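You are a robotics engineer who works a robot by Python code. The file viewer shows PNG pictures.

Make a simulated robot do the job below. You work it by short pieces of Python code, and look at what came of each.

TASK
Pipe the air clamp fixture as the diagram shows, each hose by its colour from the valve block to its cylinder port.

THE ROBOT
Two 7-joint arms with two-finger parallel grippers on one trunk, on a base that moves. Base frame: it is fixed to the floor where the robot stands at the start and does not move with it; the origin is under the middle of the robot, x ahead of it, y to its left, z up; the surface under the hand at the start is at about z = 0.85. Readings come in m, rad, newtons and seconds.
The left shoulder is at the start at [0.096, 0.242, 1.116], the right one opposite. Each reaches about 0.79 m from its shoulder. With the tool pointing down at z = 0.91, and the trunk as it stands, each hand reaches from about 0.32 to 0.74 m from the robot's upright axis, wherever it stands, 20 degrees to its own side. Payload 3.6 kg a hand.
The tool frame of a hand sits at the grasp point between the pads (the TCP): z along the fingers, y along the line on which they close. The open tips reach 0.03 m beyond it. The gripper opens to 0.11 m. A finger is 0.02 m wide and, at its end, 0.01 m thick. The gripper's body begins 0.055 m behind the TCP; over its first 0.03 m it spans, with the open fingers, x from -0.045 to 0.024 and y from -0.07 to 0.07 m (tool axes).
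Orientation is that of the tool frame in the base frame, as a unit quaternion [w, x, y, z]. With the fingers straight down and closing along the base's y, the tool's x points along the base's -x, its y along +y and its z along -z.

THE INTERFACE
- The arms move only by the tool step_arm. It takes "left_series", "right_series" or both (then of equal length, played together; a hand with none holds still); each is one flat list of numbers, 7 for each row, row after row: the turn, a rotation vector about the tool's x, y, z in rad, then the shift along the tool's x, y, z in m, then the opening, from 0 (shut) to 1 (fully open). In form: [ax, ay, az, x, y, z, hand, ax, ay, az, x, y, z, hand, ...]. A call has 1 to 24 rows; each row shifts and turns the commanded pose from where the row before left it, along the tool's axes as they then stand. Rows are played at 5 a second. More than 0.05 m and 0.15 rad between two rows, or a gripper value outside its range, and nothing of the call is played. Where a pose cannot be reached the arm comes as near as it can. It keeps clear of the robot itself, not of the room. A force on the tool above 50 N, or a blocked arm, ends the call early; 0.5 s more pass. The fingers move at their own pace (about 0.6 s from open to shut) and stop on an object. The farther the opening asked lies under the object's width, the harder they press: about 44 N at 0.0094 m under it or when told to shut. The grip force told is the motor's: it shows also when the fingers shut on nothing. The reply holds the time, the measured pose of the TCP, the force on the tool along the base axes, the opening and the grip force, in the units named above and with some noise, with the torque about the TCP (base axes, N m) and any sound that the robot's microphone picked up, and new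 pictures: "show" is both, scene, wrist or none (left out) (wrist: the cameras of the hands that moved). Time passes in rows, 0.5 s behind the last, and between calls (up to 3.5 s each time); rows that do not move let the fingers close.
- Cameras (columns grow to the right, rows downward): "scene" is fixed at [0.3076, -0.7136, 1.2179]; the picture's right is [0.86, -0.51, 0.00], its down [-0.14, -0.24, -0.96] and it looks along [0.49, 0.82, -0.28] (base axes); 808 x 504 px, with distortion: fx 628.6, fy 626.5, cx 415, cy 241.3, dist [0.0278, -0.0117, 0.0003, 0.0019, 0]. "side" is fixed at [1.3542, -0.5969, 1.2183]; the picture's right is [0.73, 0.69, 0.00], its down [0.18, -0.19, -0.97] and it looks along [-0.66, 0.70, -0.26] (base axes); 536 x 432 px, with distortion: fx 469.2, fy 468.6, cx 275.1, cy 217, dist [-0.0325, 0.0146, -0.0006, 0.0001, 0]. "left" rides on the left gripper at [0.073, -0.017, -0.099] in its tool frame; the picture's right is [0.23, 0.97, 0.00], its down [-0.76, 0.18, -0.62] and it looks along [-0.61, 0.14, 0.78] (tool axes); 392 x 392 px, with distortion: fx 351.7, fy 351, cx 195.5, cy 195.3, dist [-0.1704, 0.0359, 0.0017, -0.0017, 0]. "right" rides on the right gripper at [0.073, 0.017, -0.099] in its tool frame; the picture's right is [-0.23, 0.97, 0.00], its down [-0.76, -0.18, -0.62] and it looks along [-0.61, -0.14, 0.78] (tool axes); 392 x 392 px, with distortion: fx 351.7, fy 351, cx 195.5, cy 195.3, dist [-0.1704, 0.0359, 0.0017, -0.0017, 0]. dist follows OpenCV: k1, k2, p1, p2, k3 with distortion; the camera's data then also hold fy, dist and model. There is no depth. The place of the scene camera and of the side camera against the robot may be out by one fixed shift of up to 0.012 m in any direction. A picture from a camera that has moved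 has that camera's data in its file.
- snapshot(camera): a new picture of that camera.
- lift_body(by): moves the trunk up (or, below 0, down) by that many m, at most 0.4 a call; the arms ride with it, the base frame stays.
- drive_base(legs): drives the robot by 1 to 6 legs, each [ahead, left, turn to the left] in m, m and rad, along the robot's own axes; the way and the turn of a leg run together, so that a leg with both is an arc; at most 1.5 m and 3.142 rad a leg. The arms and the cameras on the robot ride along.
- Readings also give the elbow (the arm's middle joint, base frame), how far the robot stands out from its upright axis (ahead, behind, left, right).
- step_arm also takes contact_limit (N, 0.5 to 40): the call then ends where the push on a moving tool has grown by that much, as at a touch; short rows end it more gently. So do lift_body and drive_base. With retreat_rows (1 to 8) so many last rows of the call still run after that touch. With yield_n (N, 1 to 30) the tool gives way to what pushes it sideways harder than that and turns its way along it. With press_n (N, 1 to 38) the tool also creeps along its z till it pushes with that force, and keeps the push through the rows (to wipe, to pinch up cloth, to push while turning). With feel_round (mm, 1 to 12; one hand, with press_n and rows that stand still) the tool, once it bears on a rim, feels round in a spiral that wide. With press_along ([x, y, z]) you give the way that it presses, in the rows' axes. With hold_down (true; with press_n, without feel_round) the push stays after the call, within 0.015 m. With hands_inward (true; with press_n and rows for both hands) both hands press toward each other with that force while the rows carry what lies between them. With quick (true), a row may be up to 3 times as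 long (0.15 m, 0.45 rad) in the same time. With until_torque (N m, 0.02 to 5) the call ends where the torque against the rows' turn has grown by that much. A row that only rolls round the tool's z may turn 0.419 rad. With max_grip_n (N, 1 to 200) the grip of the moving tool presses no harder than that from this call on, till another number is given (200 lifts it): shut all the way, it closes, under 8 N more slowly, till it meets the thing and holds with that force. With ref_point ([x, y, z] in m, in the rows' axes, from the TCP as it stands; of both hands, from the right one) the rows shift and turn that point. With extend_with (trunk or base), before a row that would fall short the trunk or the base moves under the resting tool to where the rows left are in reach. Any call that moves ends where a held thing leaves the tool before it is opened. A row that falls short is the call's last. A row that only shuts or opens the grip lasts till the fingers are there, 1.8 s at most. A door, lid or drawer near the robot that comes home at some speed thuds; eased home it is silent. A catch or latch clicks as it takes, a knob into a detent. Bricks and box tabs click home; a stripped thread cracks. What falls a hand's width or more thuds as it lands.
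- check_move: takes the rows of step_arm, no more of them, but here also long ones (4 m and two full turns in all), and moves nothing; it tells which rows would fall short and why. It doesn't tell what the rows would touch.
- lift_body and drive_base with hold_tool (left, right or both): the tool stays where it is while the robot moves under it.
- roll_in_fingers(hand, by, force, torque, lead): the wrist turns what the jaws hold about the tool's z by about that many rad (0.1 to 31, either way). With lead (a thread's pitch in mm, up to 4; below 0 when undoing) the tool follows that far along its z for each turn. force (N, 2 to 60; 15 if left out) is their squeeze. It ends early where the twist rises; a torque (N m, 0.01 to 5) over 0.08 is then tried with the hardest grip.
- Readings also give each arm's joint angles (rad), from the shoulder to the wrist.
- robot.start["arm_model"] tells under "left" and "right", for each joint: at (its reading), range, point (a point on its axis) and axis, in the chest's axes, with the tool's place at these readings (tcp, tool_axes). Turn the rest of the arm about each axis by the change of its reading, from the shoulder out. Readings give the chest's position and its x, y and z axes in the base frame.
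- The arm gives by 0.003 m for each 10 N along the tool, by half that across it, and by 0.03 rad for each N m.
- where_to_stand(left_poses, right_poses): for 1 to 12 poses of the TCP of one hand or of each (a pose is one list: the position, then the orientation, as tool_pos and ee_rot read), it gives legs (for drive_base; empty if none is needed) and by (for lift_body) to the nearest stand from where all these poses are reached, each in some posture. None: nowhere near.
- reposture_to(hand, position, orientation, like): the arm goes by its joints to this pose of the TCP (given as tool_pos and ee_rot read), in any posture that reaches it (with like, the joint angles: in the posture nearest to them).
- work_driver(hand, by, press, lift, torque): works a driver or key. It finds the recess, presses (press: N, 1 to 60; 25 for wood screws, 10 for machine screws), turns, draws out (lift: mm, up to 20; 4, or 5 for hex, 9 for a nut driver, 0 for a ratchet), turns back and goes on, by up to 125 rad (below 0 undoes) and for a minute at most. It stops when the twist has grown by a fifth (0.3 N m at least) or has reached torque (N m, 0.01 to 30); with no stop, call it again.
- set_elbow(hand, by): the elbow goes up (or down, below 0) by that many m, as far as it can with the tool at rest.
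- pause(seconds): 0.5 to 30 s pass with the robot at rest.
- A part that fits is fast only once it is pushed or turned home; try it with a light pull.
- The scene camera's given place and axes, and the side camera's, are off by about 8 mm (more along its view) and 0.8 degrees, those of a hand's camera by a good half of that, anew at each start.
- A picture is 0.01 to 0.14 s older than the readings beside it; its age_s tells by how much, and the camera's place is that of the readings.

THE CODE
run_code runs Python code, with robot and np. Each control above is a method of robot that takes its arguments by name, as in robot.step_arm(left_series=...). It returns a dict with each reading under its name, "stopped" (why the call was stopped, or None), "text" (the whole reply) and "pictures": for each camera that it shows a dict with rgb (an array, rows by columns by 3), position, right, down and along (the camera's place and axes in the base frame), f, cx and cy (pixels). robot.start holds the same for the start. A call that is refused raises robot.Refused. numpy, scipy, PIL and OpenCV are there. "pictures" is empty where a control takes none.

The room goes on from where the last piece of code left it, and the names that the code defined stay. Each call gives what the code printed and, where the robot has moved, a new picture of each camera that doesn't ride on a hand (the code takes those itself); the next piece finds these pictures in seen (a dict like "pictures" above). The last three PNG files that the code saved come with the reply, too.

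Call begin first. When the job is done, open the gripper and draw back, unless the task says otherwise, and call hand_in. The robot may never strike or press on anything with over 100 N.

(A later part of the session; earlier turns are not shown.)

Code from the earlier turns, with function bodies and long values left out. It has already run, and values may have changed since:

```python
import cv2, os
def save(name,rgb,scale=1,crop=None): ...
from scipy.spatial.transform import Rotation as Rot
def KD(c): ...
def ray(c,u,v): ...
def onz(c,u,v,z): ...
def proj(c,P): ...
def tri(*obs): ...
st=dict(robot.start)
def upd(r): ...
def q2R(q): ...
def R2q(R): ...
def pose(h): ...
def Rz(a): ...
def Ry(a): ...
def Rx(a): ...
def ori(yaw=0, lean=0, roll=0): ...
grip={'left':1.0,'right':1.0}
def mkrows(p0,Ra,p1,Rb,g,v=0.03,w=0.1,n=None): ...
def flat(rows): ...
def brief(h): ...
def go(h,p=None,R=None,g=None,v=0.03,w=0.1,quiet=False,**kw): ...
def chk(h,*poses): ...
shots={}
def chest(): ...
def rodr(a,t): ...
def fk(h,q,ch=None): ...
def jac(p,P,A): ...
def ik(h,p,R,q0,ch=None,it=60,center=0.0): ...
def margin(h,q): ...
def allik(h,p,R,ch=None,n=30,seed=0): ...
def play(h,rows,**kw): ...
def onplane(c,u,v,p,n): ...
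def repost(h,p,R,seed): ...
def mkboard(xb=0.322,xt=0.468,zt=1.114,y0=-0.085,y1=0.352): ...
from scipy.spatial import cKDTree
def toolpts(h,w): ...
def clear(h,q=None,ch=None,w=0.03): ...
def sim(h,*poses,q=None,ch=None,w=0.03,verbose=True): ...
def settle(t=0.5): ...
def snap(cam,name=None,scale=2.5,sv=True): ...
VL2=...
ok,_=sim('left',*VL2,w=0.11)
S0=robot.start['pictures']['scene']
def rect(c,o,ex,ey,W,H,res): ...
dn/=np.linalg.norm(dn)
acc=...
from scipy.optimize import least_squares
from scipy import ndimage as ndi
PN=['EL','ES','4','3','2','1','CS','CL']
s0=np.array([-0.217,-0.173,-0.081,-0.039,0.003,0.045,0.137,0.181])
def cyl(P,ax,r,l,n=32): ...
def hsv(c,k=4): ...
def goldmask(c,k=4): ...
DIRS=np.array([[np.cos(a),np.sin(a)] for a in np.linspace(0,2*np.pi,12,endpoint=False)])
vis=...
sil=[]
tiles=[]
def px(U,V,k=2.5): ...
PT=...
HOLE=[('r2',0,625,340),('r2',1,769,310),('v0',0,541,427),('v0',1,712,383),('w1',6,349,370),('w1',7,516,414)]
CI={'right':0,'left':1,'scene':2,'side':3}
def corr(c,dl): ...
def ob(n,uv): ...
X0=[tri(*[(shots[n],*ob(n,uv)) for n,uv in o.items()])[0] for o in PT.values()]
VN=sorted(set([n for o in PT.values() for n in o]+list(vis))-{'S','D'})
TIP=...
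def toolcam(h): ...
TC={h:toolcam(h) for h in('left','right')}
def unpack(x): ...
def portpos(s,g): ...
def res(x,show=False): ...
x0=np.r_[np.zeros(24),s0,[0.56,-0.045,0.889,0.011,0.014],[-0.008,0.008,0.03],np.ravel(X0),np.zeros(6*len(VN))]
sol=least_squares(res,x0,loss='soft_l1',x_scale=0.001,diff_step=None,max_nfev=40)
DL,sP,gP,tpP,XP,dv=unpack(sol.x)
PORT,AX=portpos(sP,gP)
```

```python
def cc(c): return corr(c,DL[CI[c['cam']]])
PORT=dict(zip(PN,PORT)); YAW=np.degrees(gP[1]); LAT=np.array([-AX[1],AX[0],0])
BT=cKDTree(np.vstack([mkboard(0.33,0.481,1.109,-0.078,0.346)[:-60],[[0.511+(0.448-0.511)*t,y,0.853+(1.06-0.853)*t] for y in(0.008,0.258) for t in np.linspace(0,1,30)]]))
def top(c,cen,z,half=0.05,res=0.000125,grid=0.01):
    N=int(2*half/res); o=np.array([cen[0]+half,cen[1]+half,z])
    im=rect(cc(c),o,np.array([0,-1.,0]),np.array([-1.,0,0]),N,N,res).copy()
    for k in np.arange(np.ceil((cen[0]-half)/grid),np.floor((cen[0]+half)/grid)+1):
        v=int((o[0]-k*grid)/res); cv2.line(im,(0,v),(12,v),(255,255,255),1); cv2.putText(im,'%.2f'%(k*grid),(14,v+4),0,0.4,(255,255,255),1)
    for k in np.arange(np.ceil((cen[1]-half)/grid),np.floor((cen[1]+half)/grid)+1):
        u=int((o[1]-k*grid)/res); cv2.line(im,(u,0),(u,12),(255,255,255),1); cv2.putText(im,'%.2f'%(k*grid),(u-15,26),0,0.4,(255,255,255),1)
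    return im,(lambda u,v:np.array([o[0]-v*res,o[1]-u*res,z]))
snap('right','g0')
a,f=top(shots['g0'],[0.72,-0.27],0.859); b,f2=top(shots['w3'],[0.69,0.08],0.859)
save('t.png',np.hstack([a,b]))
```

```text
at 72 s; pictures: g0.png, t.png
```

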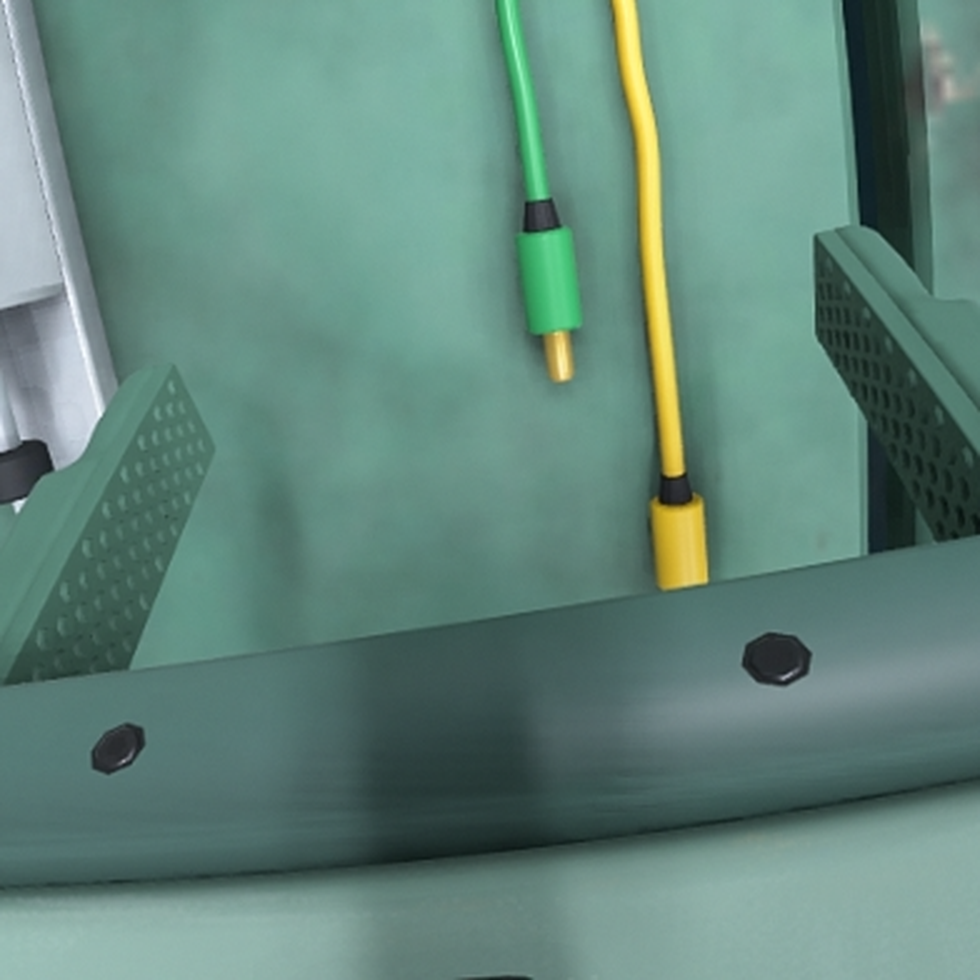

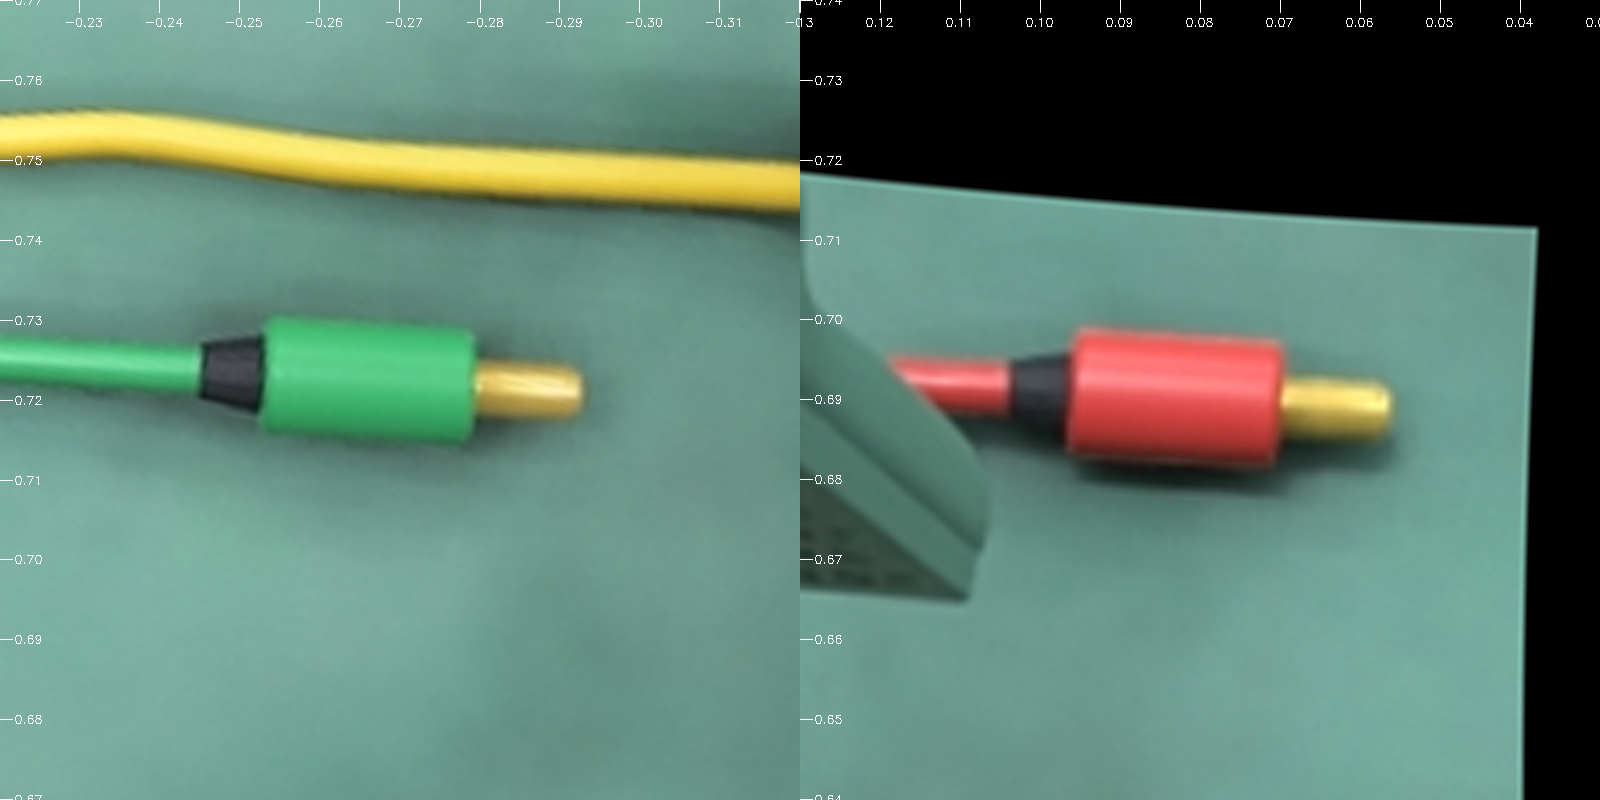

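```python
LEAN=17
def axis(yaw): return np.array([np.cos(np.radians(yaw)),np.sin(np.radians(yaw)),0])
def avgpose(h,n=3):
    ps=[];Rs=[]
    for i in range(n):
        settle(); p,R=pose(h); ps.append(p);Rs.append(R)
    R=Rot.from_matrix(np.array(Rs)).mean().as_matrix(); p=np.mean(ps,0)
    st[h+'_tool_pos']=list(p); st[h+'_ee_rot']=R2q(R); return p,R
def fine(h,p,R,tol=0.0004,rt=0.006,it=4,**kw):
    p=np.array(p,float)
    for i in range(it):
        p0,Ra=avgpose(h,2); e=np.linalg.norm(p-p0); er=np.linalg.norm(Rot.from_matrix(Ra.T@R).as_rotvec())
        if e<tol and er<rt: break
        r=go(h,p,R,v=0.005,w=0.03,quiet=True,**kw)
        if r['stopped']: break
    else: p0,Ra=avgpose(h,2)
    print('fine',h,'it',i,'err mm',((p0-p)*1000).round(2),'deg',np.degrees(Rot.from_matrix(Ra@R.T).as_rotvec()).round(2),'F',st[h+'_contact_force'])
def grasp_pose(cen,yaw,dz=0,back=0.002,lean=None):
    lean=LEAN if lean is None else lean
    R=ori(yaw,lean); t=np.array([cen[0],cen[1],0.8502+0.01*np.sin(np.radians(lean))+dz])-back*axis(yaw)
    return t-0.03*R[:,2],R
def toolview(c,lean=None):
    return corr(dict(c,**{k:TC[c['cam']][k] for k in('position','right','down','along')}),DL[CI[c['cam']]])
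G=([0.7226,-0.266],-93.5)
p,R=grasp_pose(*G,dz=0.03); sim('right',(p,R),grasp_pose(*G))
go('right',p,R,g=0.23,v=0.015); fine('right',p,R)
p,R=grasp_pose(*G,dz=0.018); go('right',p,R,v=0.005); fine('right',p,R)
c=snap('right','g1'); a,f=top(c,G[0],0.8575); save('t.png',a)
```

```text
sim [ 0.7222 -0.2728  0.9118] err 0.0000 margin 0.66 clear [0.265 0.226 0.234] q [ 1.35  0.48 -1.59  0.7  -1.71  1.41 -1.79] elb [ 0.446 -0.361  1.184]
  sim [ 0.7222 -0.2728  0.8818] err 0.0001 margin 0.51 clear [0.278 0.207 0.212] q [ 1.29  0.4  -1.58  0.54 -1.69  1.38 -1.88] elb [ 0.448 -0.338  1.167]
right p [ 0.7231 -0.2763  0.9127] z [ 0.019  0.293 -0.956] x [0.053 0.954 0.294] F [0.2, 0.0, -0.5] w 0.0248 gf 0.0 elb [0.4459, -0.3577, 1.1822] q [1.344, 0.471, -1.592, 0.663, -1.707, 1.41, -1.822] stop None
fine right it 3 err mm [-0.94  0.06  1.14] deg [-0.4   0.23 -0.15] F [-0.1, 0.4, -0.4]
right p [ 0.7234 -0.2716  0.8989] z [ 0.018  0.293 -0.956] x [0.06  0.954 0.294] F [-0.4, -0.2, -0.3] w 0.0248 gf 0.0 elb [0.4484, -0.3478, 1.1785] q [1.323, 0.442, -1.588, 0.616, -1.7, 1.395, -1.831] stop None
fine right it 3 err mm [-0.69 -0.64 -1.11] deg [0.09 0.16 0.25] F [0.3, 0.0, 0.2]
at 89 s; pictures: scene, side, g1.png, t.png
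```

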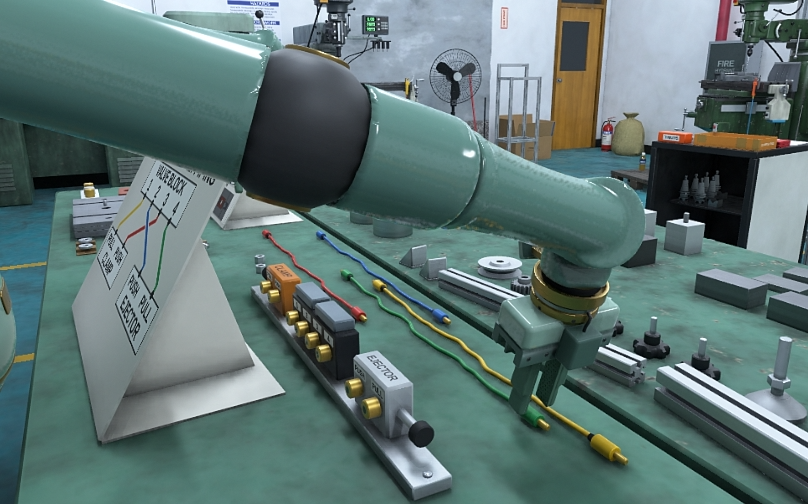

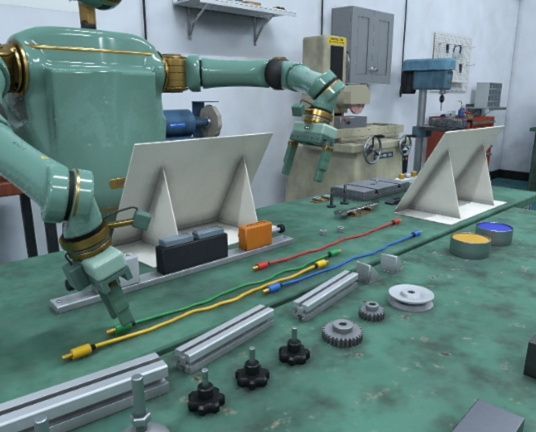

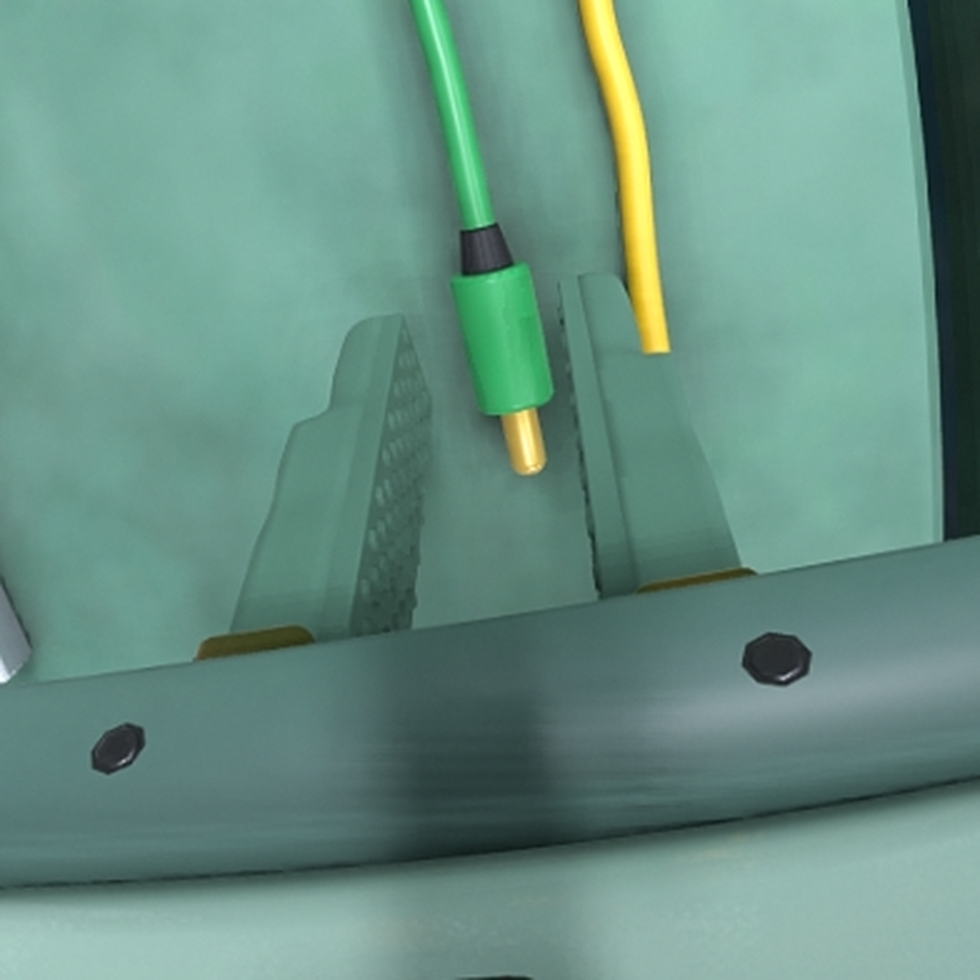

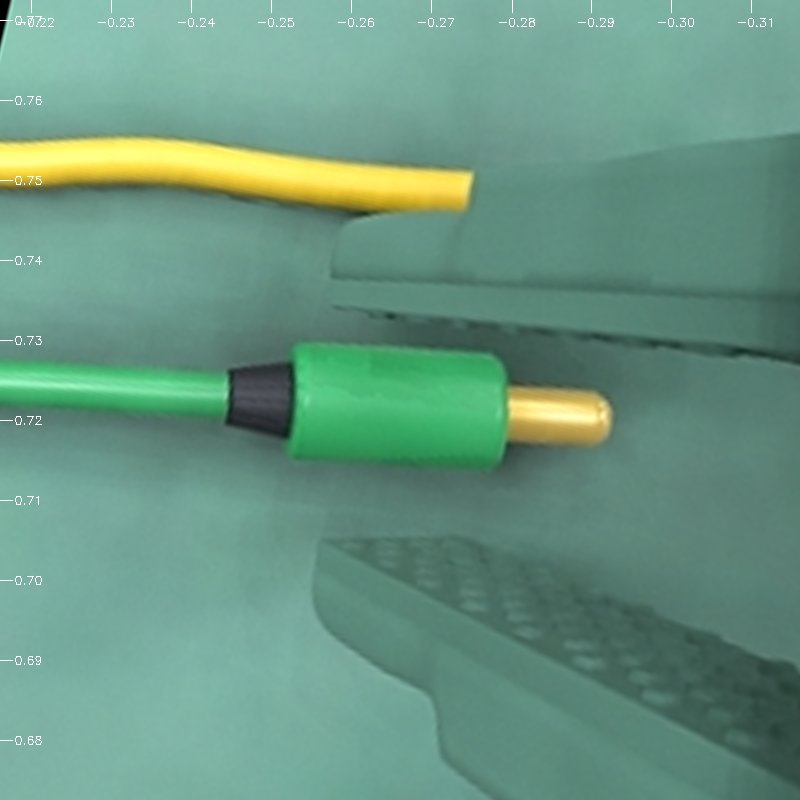

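```python
def step(h,d,n=1,**kw):
    p,R=pose(h); return play(h,[[0,0,0]+list(R.T@np.array(d,float)/n)+[grip[h]]]*n,**kw)
p,R=grasp_pose(*G,dz=0.018)
for i in range(5): settle(); print('rest',((pose('right')[0]-p)*1000).round(1))
for d in [(0,0,0),(0,0,0),(0,0,1),(0,0,1),(0,0,1),(0,0,-1),(0,0,-1),(1,0,0),(1,0,0),(-1,0,0),(-1,0,0),(0,1,0),(0,1,0),(0,-1,0),(0,-1,0)]:
    step('right',np.array(d)/1000); a=pose('right')[0]; settle(); print(d,((a-p)*1000).round(1),((pose('right')[0]-p)*1000).round(1))
```

```text
rest [-0.7 -0.6 -1.1]
rest [-0.7 -0.6 -1.1]
rest [-0.7 -0.6 -1.1]
rest [-0.7 -0.6 -1.1]
rest [-0.7 -0.6 -1.1]
(0, 0, 0) [-0.7 -0.6 -1.1] [-0.7 -0.6 -1.1]
(0, 0, 0) [-0.7 -0.6 -1.1] [-0.7 -0.6 -1.1]
(0, 0, 1) [-0.2 -0.7 -0.7] [-0.2  0.4 -0.1]
(0, 0, 1) [-0.3 -1.1  1.3] [-0.2 -1.2  1.3]
(0, 0, 1) [-0.2  0.7  4.2] [-0.1  0.7  4.3]
(0, 0, -1) [-0.9  0.4  1. ] [-0.9  0.5  1. ]
(0, 0, -1) [-0.7 -0.1  1. ] [-0.7 -0.3  1. ]
(1, 0, 0) [-0.5 -0.   0.2] [-0.4  0.1  0.3]
(1, 0, 0) [-0.4  0.2  0.3] [-0.4  0.1  0.3]
(-1, 0, 0) [-1.3 -1.   1.1] [-1.2 -1.2  1.2]
(-1, 0, 0) [-1.1 -0.6 -0.1] [-1.1 -0.7 -0.2]
(0, 1, 0) [-1.1 -0.7 -0.1] [-1.1 -0.6 -0.1]
(0, 1, 0) [-1.6  0.4 -0.6] [-1.7  0.4 -0.6]
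(0, -1, 0) [-1.   0.1 -0.3] [-0.9  0.3 -0.2]
(0, -1, 0) [-1.6 -1.8  0.2] [-1.7 -1.9  0.1]
at 107 s; pictures: scene, side
```

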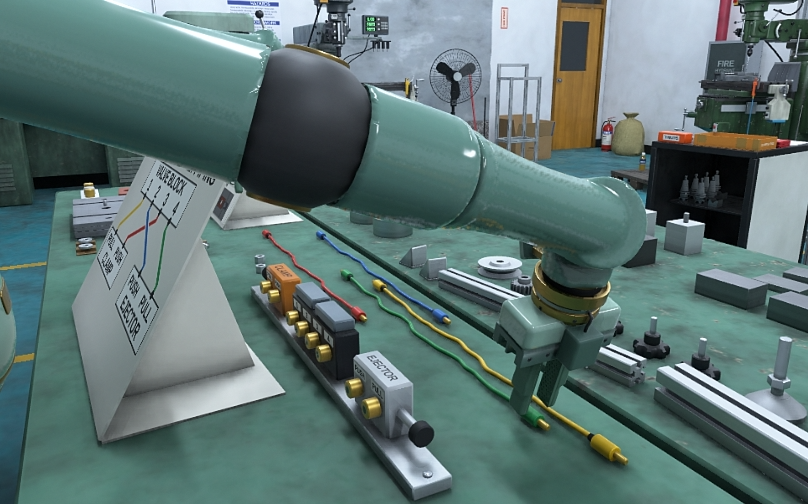

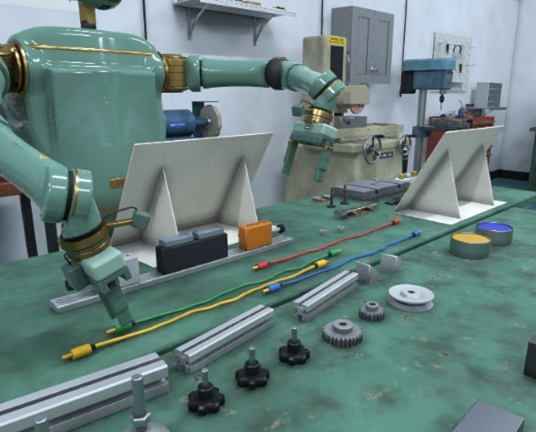

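```python
def goldcen(c,near,rad=25):
    big,H=hsv(c); m=(H[...,0]>30)&(H[...,0]<75)&(H[...,1]>0.15)
    yy,xx=np.mgrid[:m.shape[0],:m.shape[1]]; m&=((xx/4-near[0])**2+(yy/4-near[1])**2<rad**2)
    m=ndi.binary_fill_holes(ndi.binary_opening(m,iterations=2)); return (np.array(ndi.center_of_mass(m))[::-1]+.5)/4-.5
cum=np.zeros(3)
for d in [(0,0,0),(1,0,0),(1,0,0),(-1,0,0),(-1,0,0),(0,1,0),(0,1,0),(0,-1,0),(0,-1,0),(.1,0,0),(-.1,0,0),(.1,0,0),(-.1,0,0)]:
    step('right',np.array(d)/1000); cum+=d; settle(); c=snap('right'); uv=goldcen(c,px(525,440))
    X=onz(cc(c),*uv,0.8575); print(cum,'read',((pose('right')[0]-p)*1000).round(1),'uv',uv.round(2),'world by reading',((X-[.72,-.285,0])[:2]*1000).round(2))
```

```text
[0. 0. 0.] read [-1.7 -1.9  0.1] uv [208.77 173.32] world by reading [-0.01 -1.61]
[1. 0. 0.] read [-1.2 -1.8  0.6] uv [207.76 173.49] world by reading [-0.03 -1.63]
[2. 0. 0.] read [-0.4  0.3 -0. ] uv [206.21 175.51] world by reading [ 0.03 -1.86]
[1. 0. 0.] read [-0.4  0.3 -0. ] uv [206.27 175.39] world by reading [-0.04 -1.81]
[0. 0. 0.] read [-1.   0.3  0.3] uv [208.93 173.73] world by reading [ 0.32 -1.11]
[0. 1. 0.] read [-0.6  1.   2.7] uv [209.4 176.5] world by reading [ 1.02 -0.77]
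[0. 2. 0.] read [-0.2  1.2  1.7] uv [209.82 179.72] world by reading [ 1.36 -1.49]
[0. 1. 0.] read [0.3 0.6 1.7] uv [209.06 176.65] world by reading [ 1.28 -2.07]
[0. 0. 0.] read [-0.1 -0.1  1.1] uv [208.65 174.79] world by reading [ 1.3  -2.18]
[0.1 0.  0. ] read [ 0.3 -0.3  0.8] uv [207.8  174.65] world by reading [ 1.4  -2.17]
[0. 0. 0.] read [-0.6 -0.7 -0.1] uv [207.67 175.54] world by reading [ 1.34 -0.37]
[0.1 0.  0. ] read [-1.1  0.8  0.2] uv [208.35 174.71] world by reading [ 1.37 -0.41]
[0. 0. 0.] read [-1.2 -1.2 -0. ] uv [207.9  173.78] world by reading [ 1.63 -2.02]
at 119 s; pictures: scene, side
```

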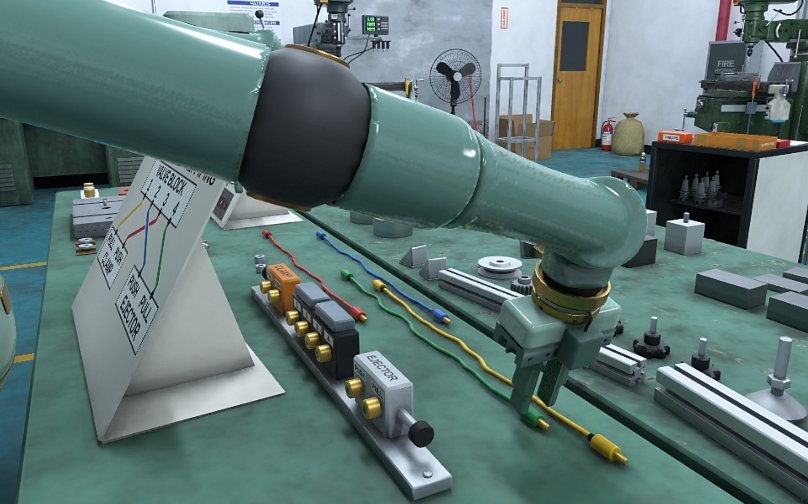

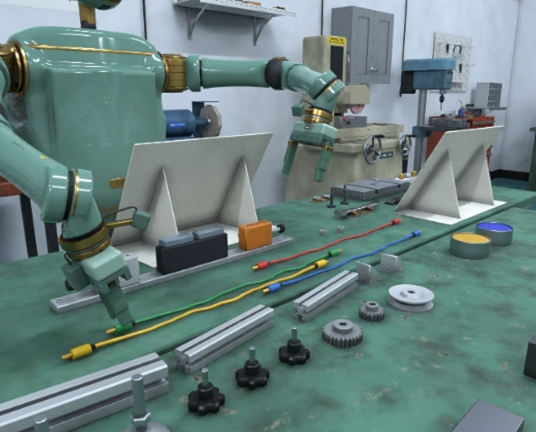

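```python
est={h:pose(h) for h in('left','right')}
def sync(h,a=1.0):
    p,R=pose(h); p0,Ra=est[h]; rv=Rot.from_matrix(R@Ra.T).as_rotvec()
    if np.linalg.norm(p-p0)>0.005 or np.linalg.norm(rv)>0.04: a=1.0
    est[h]=(p0+a*(p-p0),Rot.from_rotvec(a*rv).as_matrix()@Ra)
def extra(r):
    ex=[l for l in r['text'].split('\n') if l.split(':')[0] not in st and 'allow a turn' not in l]
    if ex: print('MSG',ex)
def play(h,rows,blend=0.3,**kw):
    for i in range(0,len(rows),24):
        r=upd(robot.step_arm(**{h+'_series':flat(rows[i:i+24])},**kw))
        p,R=est[h]
        for w in rows[i:i+24]: p=p+R@np.array(w[3:6]); R=R@Rot.from_rotvec(w[:3]).as_matrix()
        est[h]=(p,R)
        if 'out of reach' in r['text']: print([l for l in r['text'].split('\n') if 'out of reach' in l]); sync(h); r['stopped']=r['stopped'] or 'short'
        for l in r['text'].split('\n'):
            if any(w in l for w in('sound','click','thud','heard','left the','slid','felt','sank')): print('MSG',l)
        if r['stopped']: print('STOPPED',r['stopped']); sync(h); return r
    sync(h,1.0 if 'press_n' in kw else blend); return r
def go(h,p=None,R=None,g=None,v=0.03,w=0.1,quiet=False,**kw):
    p0,Ra=est[h]
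    if g is not None: grip[h]=g
    p=p0 if p is None else np.array(p,float); R=Ra if R is None else R
    r=play(h,mkrows(p0,Ra,p,R,grip[h],v,w),**kw)
    if not quiet: brief(h)
    return r
def step(h,d,n=1,**kw):
    p,R=est[h]; return play(h,[[0,0,0]+list(R.T@np.array(d,float)/n)+[grip[h]]]*n,**kw)
def force(h,t=1.0): settle(t); return np.array(st[h+'_contact_force'])
def setgrip(h,g,**kw):
    grip[h]=g; r=play(h,[[0,0,0,0,0,0,g]],blend=0,**kw); settle(); print('grip',h,st[h+'_gripper_width'],st[h+'_gripper_force']); return r
G=([0.7218,-0.266],-93.5)
p,R=grasp_pose(*G,dz=0.005); go('right',p,R,v=0.004)
p,R=grasp_pose(*G,dz=-0.004); r=go('right',p,R,v=0.0006,contact_limit=3); print(r['text'])
print('dz at touch',(pose('right')[0]-grasp_pose(*G)[0])*1000, force('right'))
snap('right','g2')
```

```text
right p [ 0.7219 -0.2723  0.8881] z [ 0.014  0.293 -0.956] x [0.055 0.954 0.294] F [-0.7, -0.5, 0.0] w 0.0248 gf 0.0 elb [0.4452, -0.3404, 1.1723] q [1.304, 0.421, -1.585, 0.574, -1.689, 1.384, -1.862] stop None
STOPPED stopped in row 14 (right hand): the force on the tool changed by as much as was asked; the commanded pose now lies on the row's line, as far along as the tool got
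right p [ 0.7225 -0.2718  0.8813] z [ 0.014  0.293 -0.956] x [0.055 0.954 0.294] F [-0.9, -1.2, 1.5] w 0.0247 gf 0.1 elb [0.4498, -0.3305, 1.1672] q [1.292, 0.386, -1.581, 0.504, -1.681, 1.388, -1.901] stop stopped in row 14 (right hand): the force on the tool changed by as much as was asked; the commanded pose now lies on the row's line, as far along as the tool got
clock: 123.4
left_tool_pos: [0.642, 0.2796, 1.0483]
left_ee_rot: [-0.133, -0.634, 0.754, -0.108]
left_contact_force: [0.2, -0.1, 1.1]
left_torque: [0.0, 0.0, 0.01]
left_gripper_width: 0.1097
left_gripper_force: 0.1
left_joint angles: [1.684, 0.862, -1.77, 1.395, 2.416, -1.546, 2.304]
left_elbow: [0.3931, 0.4623, 1.2713]
right_tool_pos: [0.7225, -0.2718, 0.8813]
right_ee_rot: [-0.103, 0.719, 0.679, 0.107]
right_contact_force: [-0.9, -1.2, 1.5]
right_torque: [0.01, 0.04, 0.01]
right_gripper_width: 0.0247
right_gripper_force: 0.1
right_joint angles: [1.292, 0.386, -1.581, 0.504, -1.681, 1.388, -1.901]
right_elbow: [0.4498, -0.3305, 1.1672]
right joints allow a turn about the tool's z of: [4.887, -1.047]
trunk travel left (down, up): [-0.387, 0.376]
robot x, y, heading: [0.1184, 0.0003, 0.001]
stands out: [0.66, 0.301, 0.529, 0.396]
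chest position: [0.1494, -0.0001, 1.2733]
chest axes: [[0.9967, 0.0, -0.081], [0.0, 1.0, 0.0], [0.081, 0.0, 0.9967]]
stopped in row 14 (right hand): the force on the tool changed by as much as was asked; the commanded pose now lies on the row's line, as far along as the tool got
dz at touch [ 1.1134  0.9585 -0.5129] [ 1.  -1.9  1.7]
at 124 s; pictures: scene, side, g2.png
```

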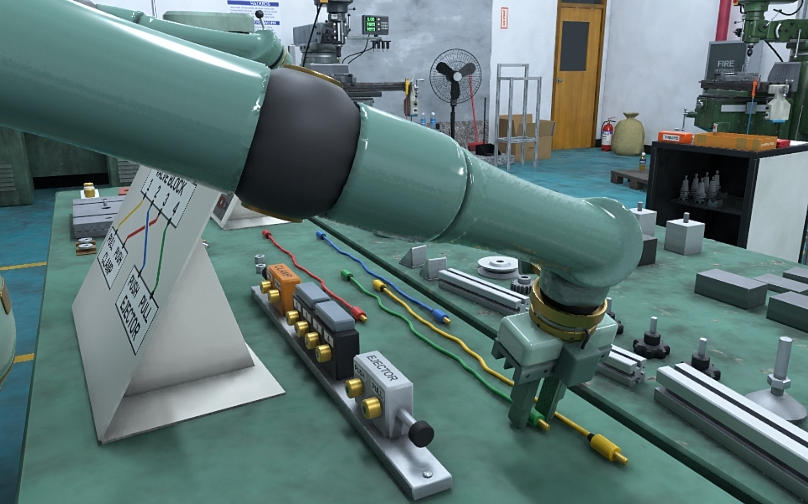

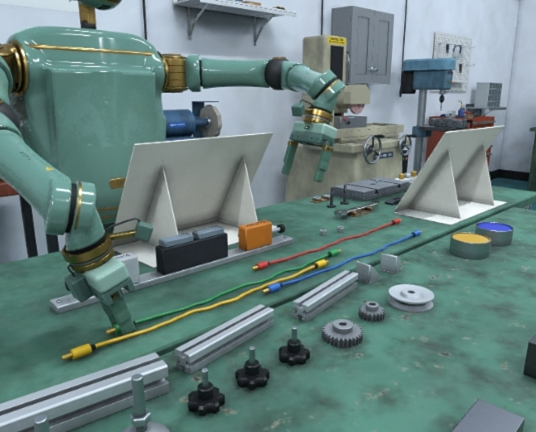

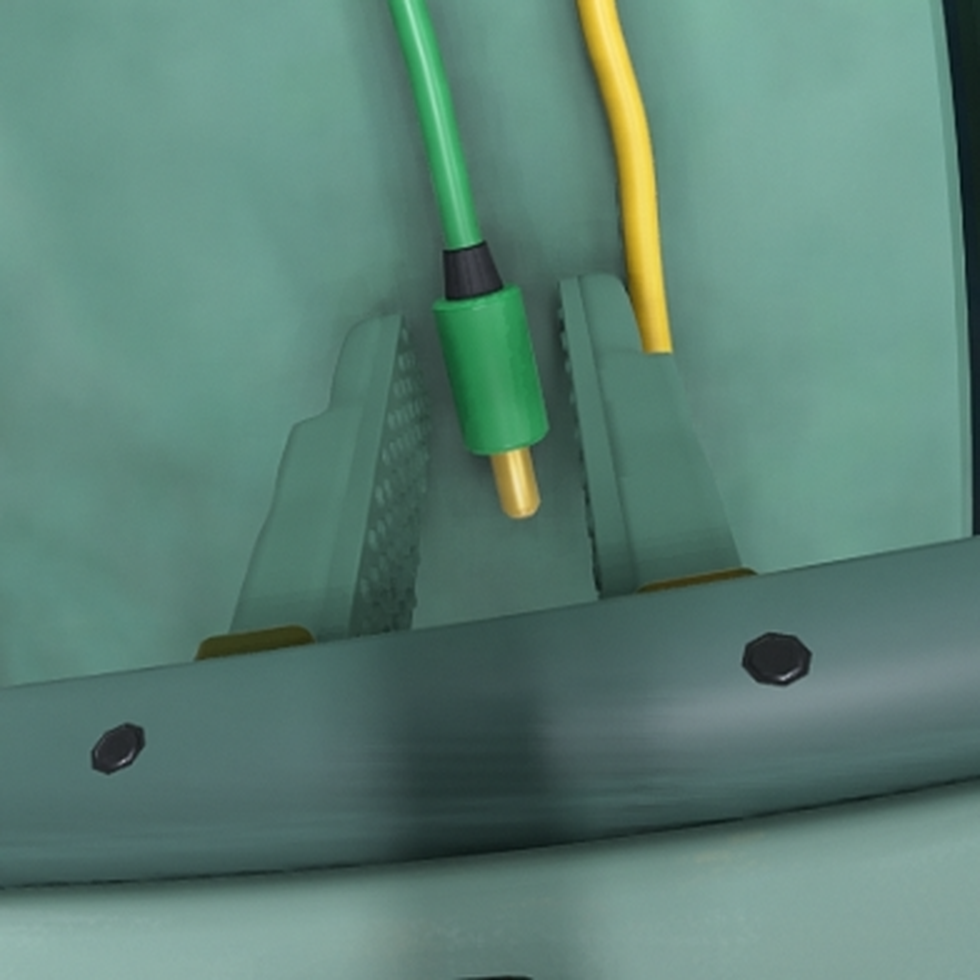

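```python
def plugpts(cen,a):
    return [cyl(cen-0.013*a,a,0.0075,0.026),cyl(cen+0.013*a,a,0.0035,0.0135)]
def draw(c,objs,k=6,cen=None,half=60,col=(255,0,255)):
    big=cv2.resize(np.ascontiguousarray(c['rgb']),None,fx=k,fy=k,interpolation=cv2.INTER_CUBIC)
    al=[]
    for o in objs:
        uv=(proj(c,o)+.5)*k-.5; al.append(uv); cv2.polylines(big,[cv2.convexHull((uv*8).astype(np.int32))],True,col,1,cv2.LINE_AA,3)
    if cen is None: cen=np.vstack(al).mean(0)
    return cv2.getRectSubPix(big,(2*half*k,2*half*k),tuple(map(float,cen)))
step('right',[0,0,0.0005]); setgrip('right',0.0); brief('right')
c=snap('right','g3',sv=False); p,R=pose('right')
held={}
def held_from_table(h,cen,yaw):
    p,R=pose(h); ct=R.T@(np.array([cen[0],cen[1],0.8575])-p); at=R.T@axis(yaw); ct[1]=0; at[1]=0; at/=np.linalg.norm(at); held[h]=(ct,at); print(held[h])
held_from_table('right',*G)
a=draw(toolview(c),plugpts(*held['right']))
step('right',[0,0,0.03],6); settle(); brief('right'); c=snap('right','g4',sv=False)
b=draw(toolview(c),plugpts(*held['right'])); save('t.png',np.hstack([a,b]))
```

```text
grip right 0.0131 44.1
right p [ 0.7224 -0.2718  0.883 ] z [ 0.015  0.292 -0.956] x [0.055 0.955 0.292] F [0.9, 0.2, -0.6] w 0.0131 gf 44.1 elb [0.4453, -0.3361, 1.1665] q [1.293, 0.396, -1.583, 0.525, -1.684, 1.384, -1.888] stop None
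(array([-0.002 ,  0.    ,  0.0261]), array([-0.9563,  0.    , -0.2924]))
right p [ 0.7215 -0.2712  0.9116] z [ 0.015  0.292 -0.956] x [0.055 0.955 0.292] F [-0.2, 0.3, -0.1] w 0.0131 gf 44.1 elb [0.4454, -0.358, 1.1829] q [1.347, 0.471, -1.599, 0.679, -1.707, 1.408, -1.803] stop None
at 128 s; pictures: scene, side, t.png
```

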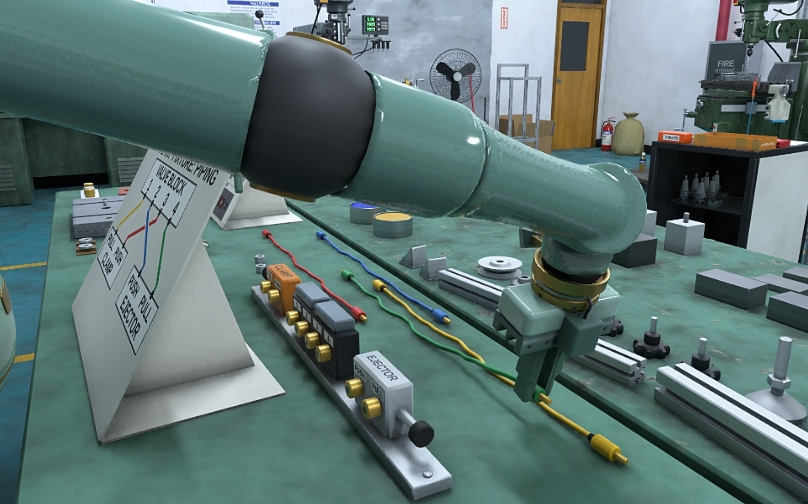

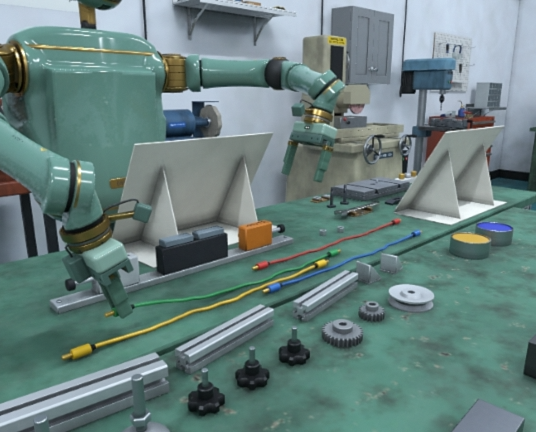

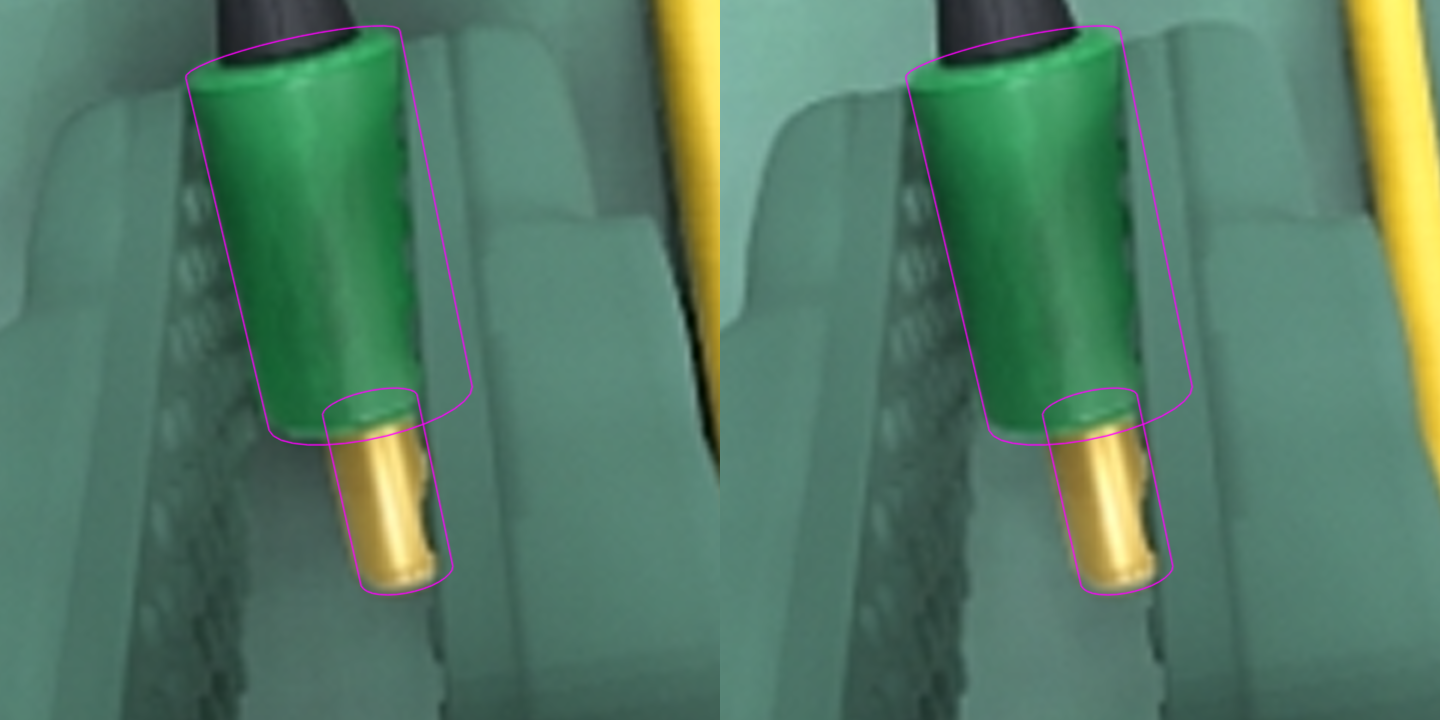

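```python
def port_pose(h,name,gap,dz=0,dy=0):
    # gap: distance of the sleeve's front from the port's mouth (0 = home)
    ct,at=held[h]; L=np.degrees(np.arctan2(-at[2],-at[0])); R=ori(YAW,L)
    cen=PORT[name]-AX*(gap+0.013)+LAT*dy+[0,0,dz]
    return cen-R@ct,R
W=[([0.70,-0.27,1.0],ori(-93.5,17)),([0.5,-0.27,1.02],ori(-70,17)),port_pose('right','EL',0.05,0.07)]
ok,_=sim('right',*W,port_pose('right','EL',0.02),port_pose('right','EL',0.0))
for w in W: go('right',*w,v=0.012,w=0.06)
settle(); snap('right','c1')
```

```text
sim [ 0.7  -0.27  1.  ] err 0.0000 margin 0.76 clear [0.24  0.236 0.248] q [ 1.51  0.68 -1.62  1.1  -1.77  1.5  -1.58] elb [ 0.427 -0.416  1.233]
  sim [ 0.5  -0.27  1.02] err 0.0000 margin 0.48 clear [0.133 0.209 0.296] q [ 1.54  1.18 -1.68  2.03 -1.87  1.5  -1.55] elb [ 0.313 -0.519  1.253]
  sim [ 0.4945 -0.2136  0.9866] err 0.0002 margin 0.46 clear [0.072 0.111 0.31 ] q [ 1.62  0.82 -1.87  1.91 -1.93  1.67 -2.54] elb [ 0.403 -0.45   1.257]
  sim [ 0.5244 -0.2154  0.9166] err 0.0000 margin 0.39 clear [0.08  0.109 0.29 ] q [ 1.48  0.71 -1.9   1.67 -1.94  1.56 -2.61] elb [ 0.418 -0.425  1.22 ]
  sim [ 0.5444 -0.2166  0.9166] err 0.0000 margin 0.32 clear [0.095 0.13  0.283] q [ 1.49  0.68 -1.89  1.58 -1.92  1.57 -2.68] elb [ 0.425 -0.416  1.22 ]
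right p [ 0.701  -0.2701  0.9987] z [ 0.02   0.288 -0.957] x [0.057 0.956 0.289] F [0.4, -0.2, -0.3] w 0.0131 gf 44.1 elb [0.4269, -0.4175, 1.2358] q [1.51, 0.679, -1.625, 1.1, -1.77, 1.501, -1.587] stop None
right p [ 0.4992 -0.2693  1.0217] z [-0.104  0.272 -0.957] x [-0.323  0.901  0.291] F [-0.2, 0.4, 0.1] w 0.0131 gf 43.9 elb [0.3124, -0.5196, 1.2501] q [1.532, 1.18, -1.66, 2.033, -1.878, 1.518, -1.55] stop None
right p [ 0.4938 -0.2121  0.9868] z [-0.293  0.014 -0.956] x [-0.954  0.067  0.293] F [0.7, 0.1, -0.5] w 0.0132 gf 43.8 elb [0.3998, -0.4494, 1.2524] q [1.606, 0.815, -1.854, 1.908, -1.95, 1.691, -2.532] stop None
at 139 s; pictures: scene, side, c1.png
```

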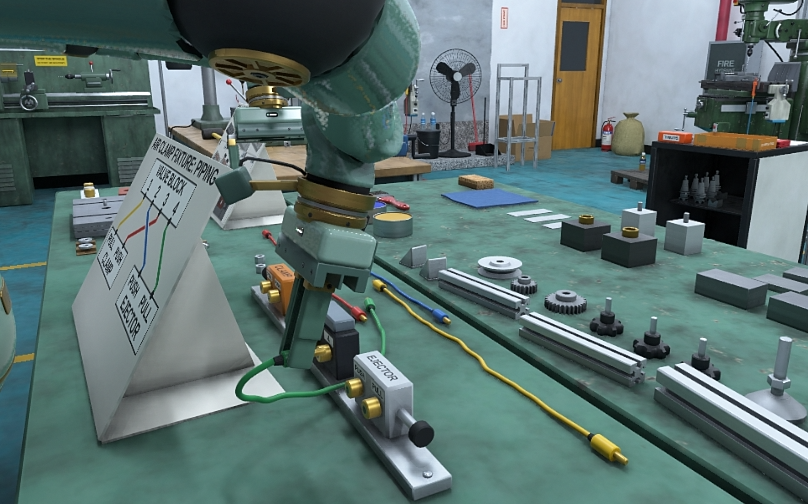

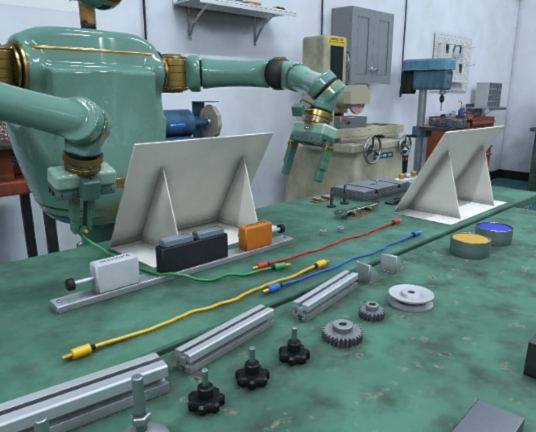

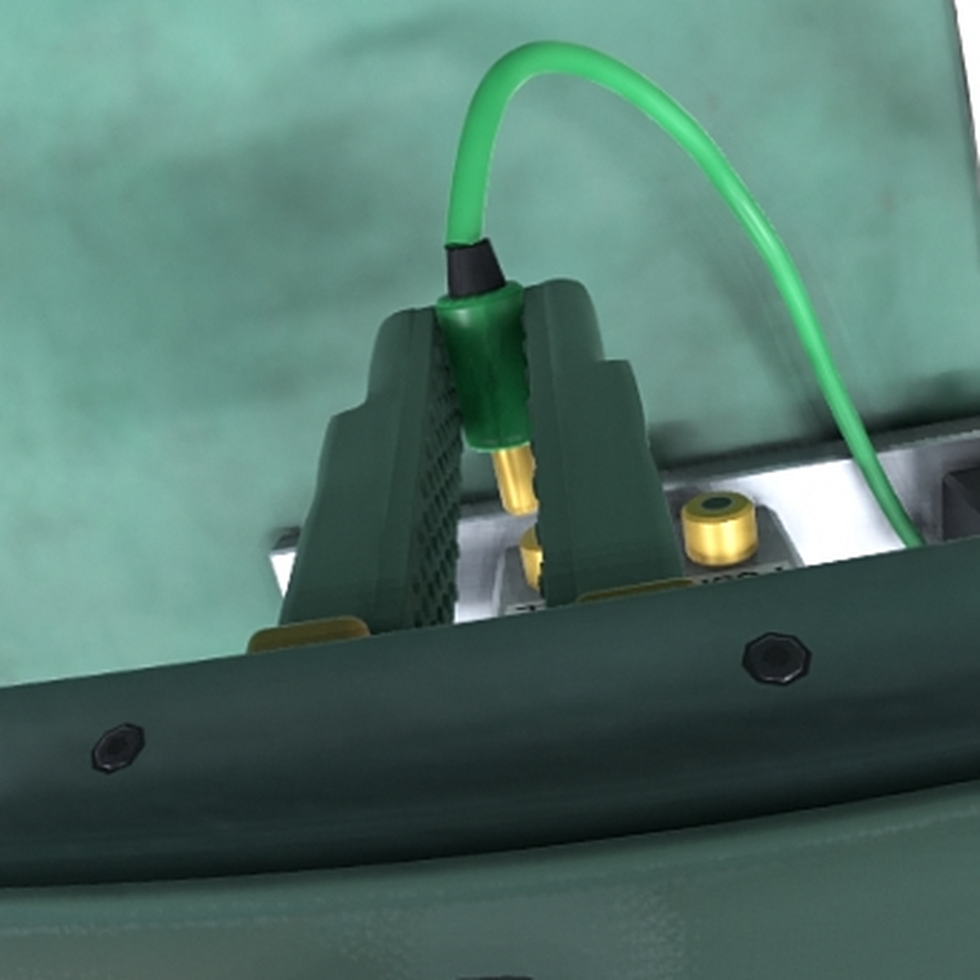

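```python
def portpts(n): return cyl(PORT[n],AX,0.009,0.013)
def look(h,name,fn='t.png',ext='scene'):
    c=snap(h,'last',sv=False); cw=cc(c); p,R=pose(h); ct,at=held[h]
    pl=plugpts(p+R@ct,R@at); objs=pl+[portpts(n) for n in PN if np.linalg.norm(PORT[n]-PORT[name])<0.05]
    a=draw(cw,objs,k=3,cen=(600,520),half=130)
    e=cc(snap(ext)); cen=(proj(e,PORT[name]-AX*0.01)[0]+.5)*10-.5; b=draw(e,objs,k=10,cen=cen,half=39)
    save(fn,np.hstack([a,b]))
    tip=p+R@(ct+0.027*at)-PORT[name]; print('tip rel port (ax,lat,z) mm',np.array([tip@AX,tip@LAT,tip[2]]).round(4)*1000,'axis',(R@at).round(3))
go('right',*port_pose('right','EL',0.03,0.0),v=0.008)
go('right',*port_pose('right','EL',0.018,0.0),v=0.003); settle()
look('right','EL')
```

```text
right p [ 0.5133 -0.215   0.9154] z [-0.29   0.02  -0.957] x [-0.955  0.056  0.291] F [0.2, 0.0, -0.5] w 0.0132 gf 43.6 elb [0.4123, -0.4317, 1.2184] q [1.466, 0.737, -1.881, 1.714, -1.974, 1.559, -2.59] stop None
right p [ 0.5263 -0.2133  0.9162] z [-0.29   0.02  -0.957] x [-0.955  0.056  0.291] F [-0.4, 0.0, -0.7] w 0.0131 gf 44.1 elb [0.4175, -0.4276, 1.2176] q [1.471, 0.71, -1.878, 1.658, -1.957, 1.569, -2.627] stop None
tip rel port (ax,lat,z) mm [-4.3  2.2 -0.5] axis [ 0.998 -0.059  0.002]
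at 143 s; pictures: scene, side, t.png
```

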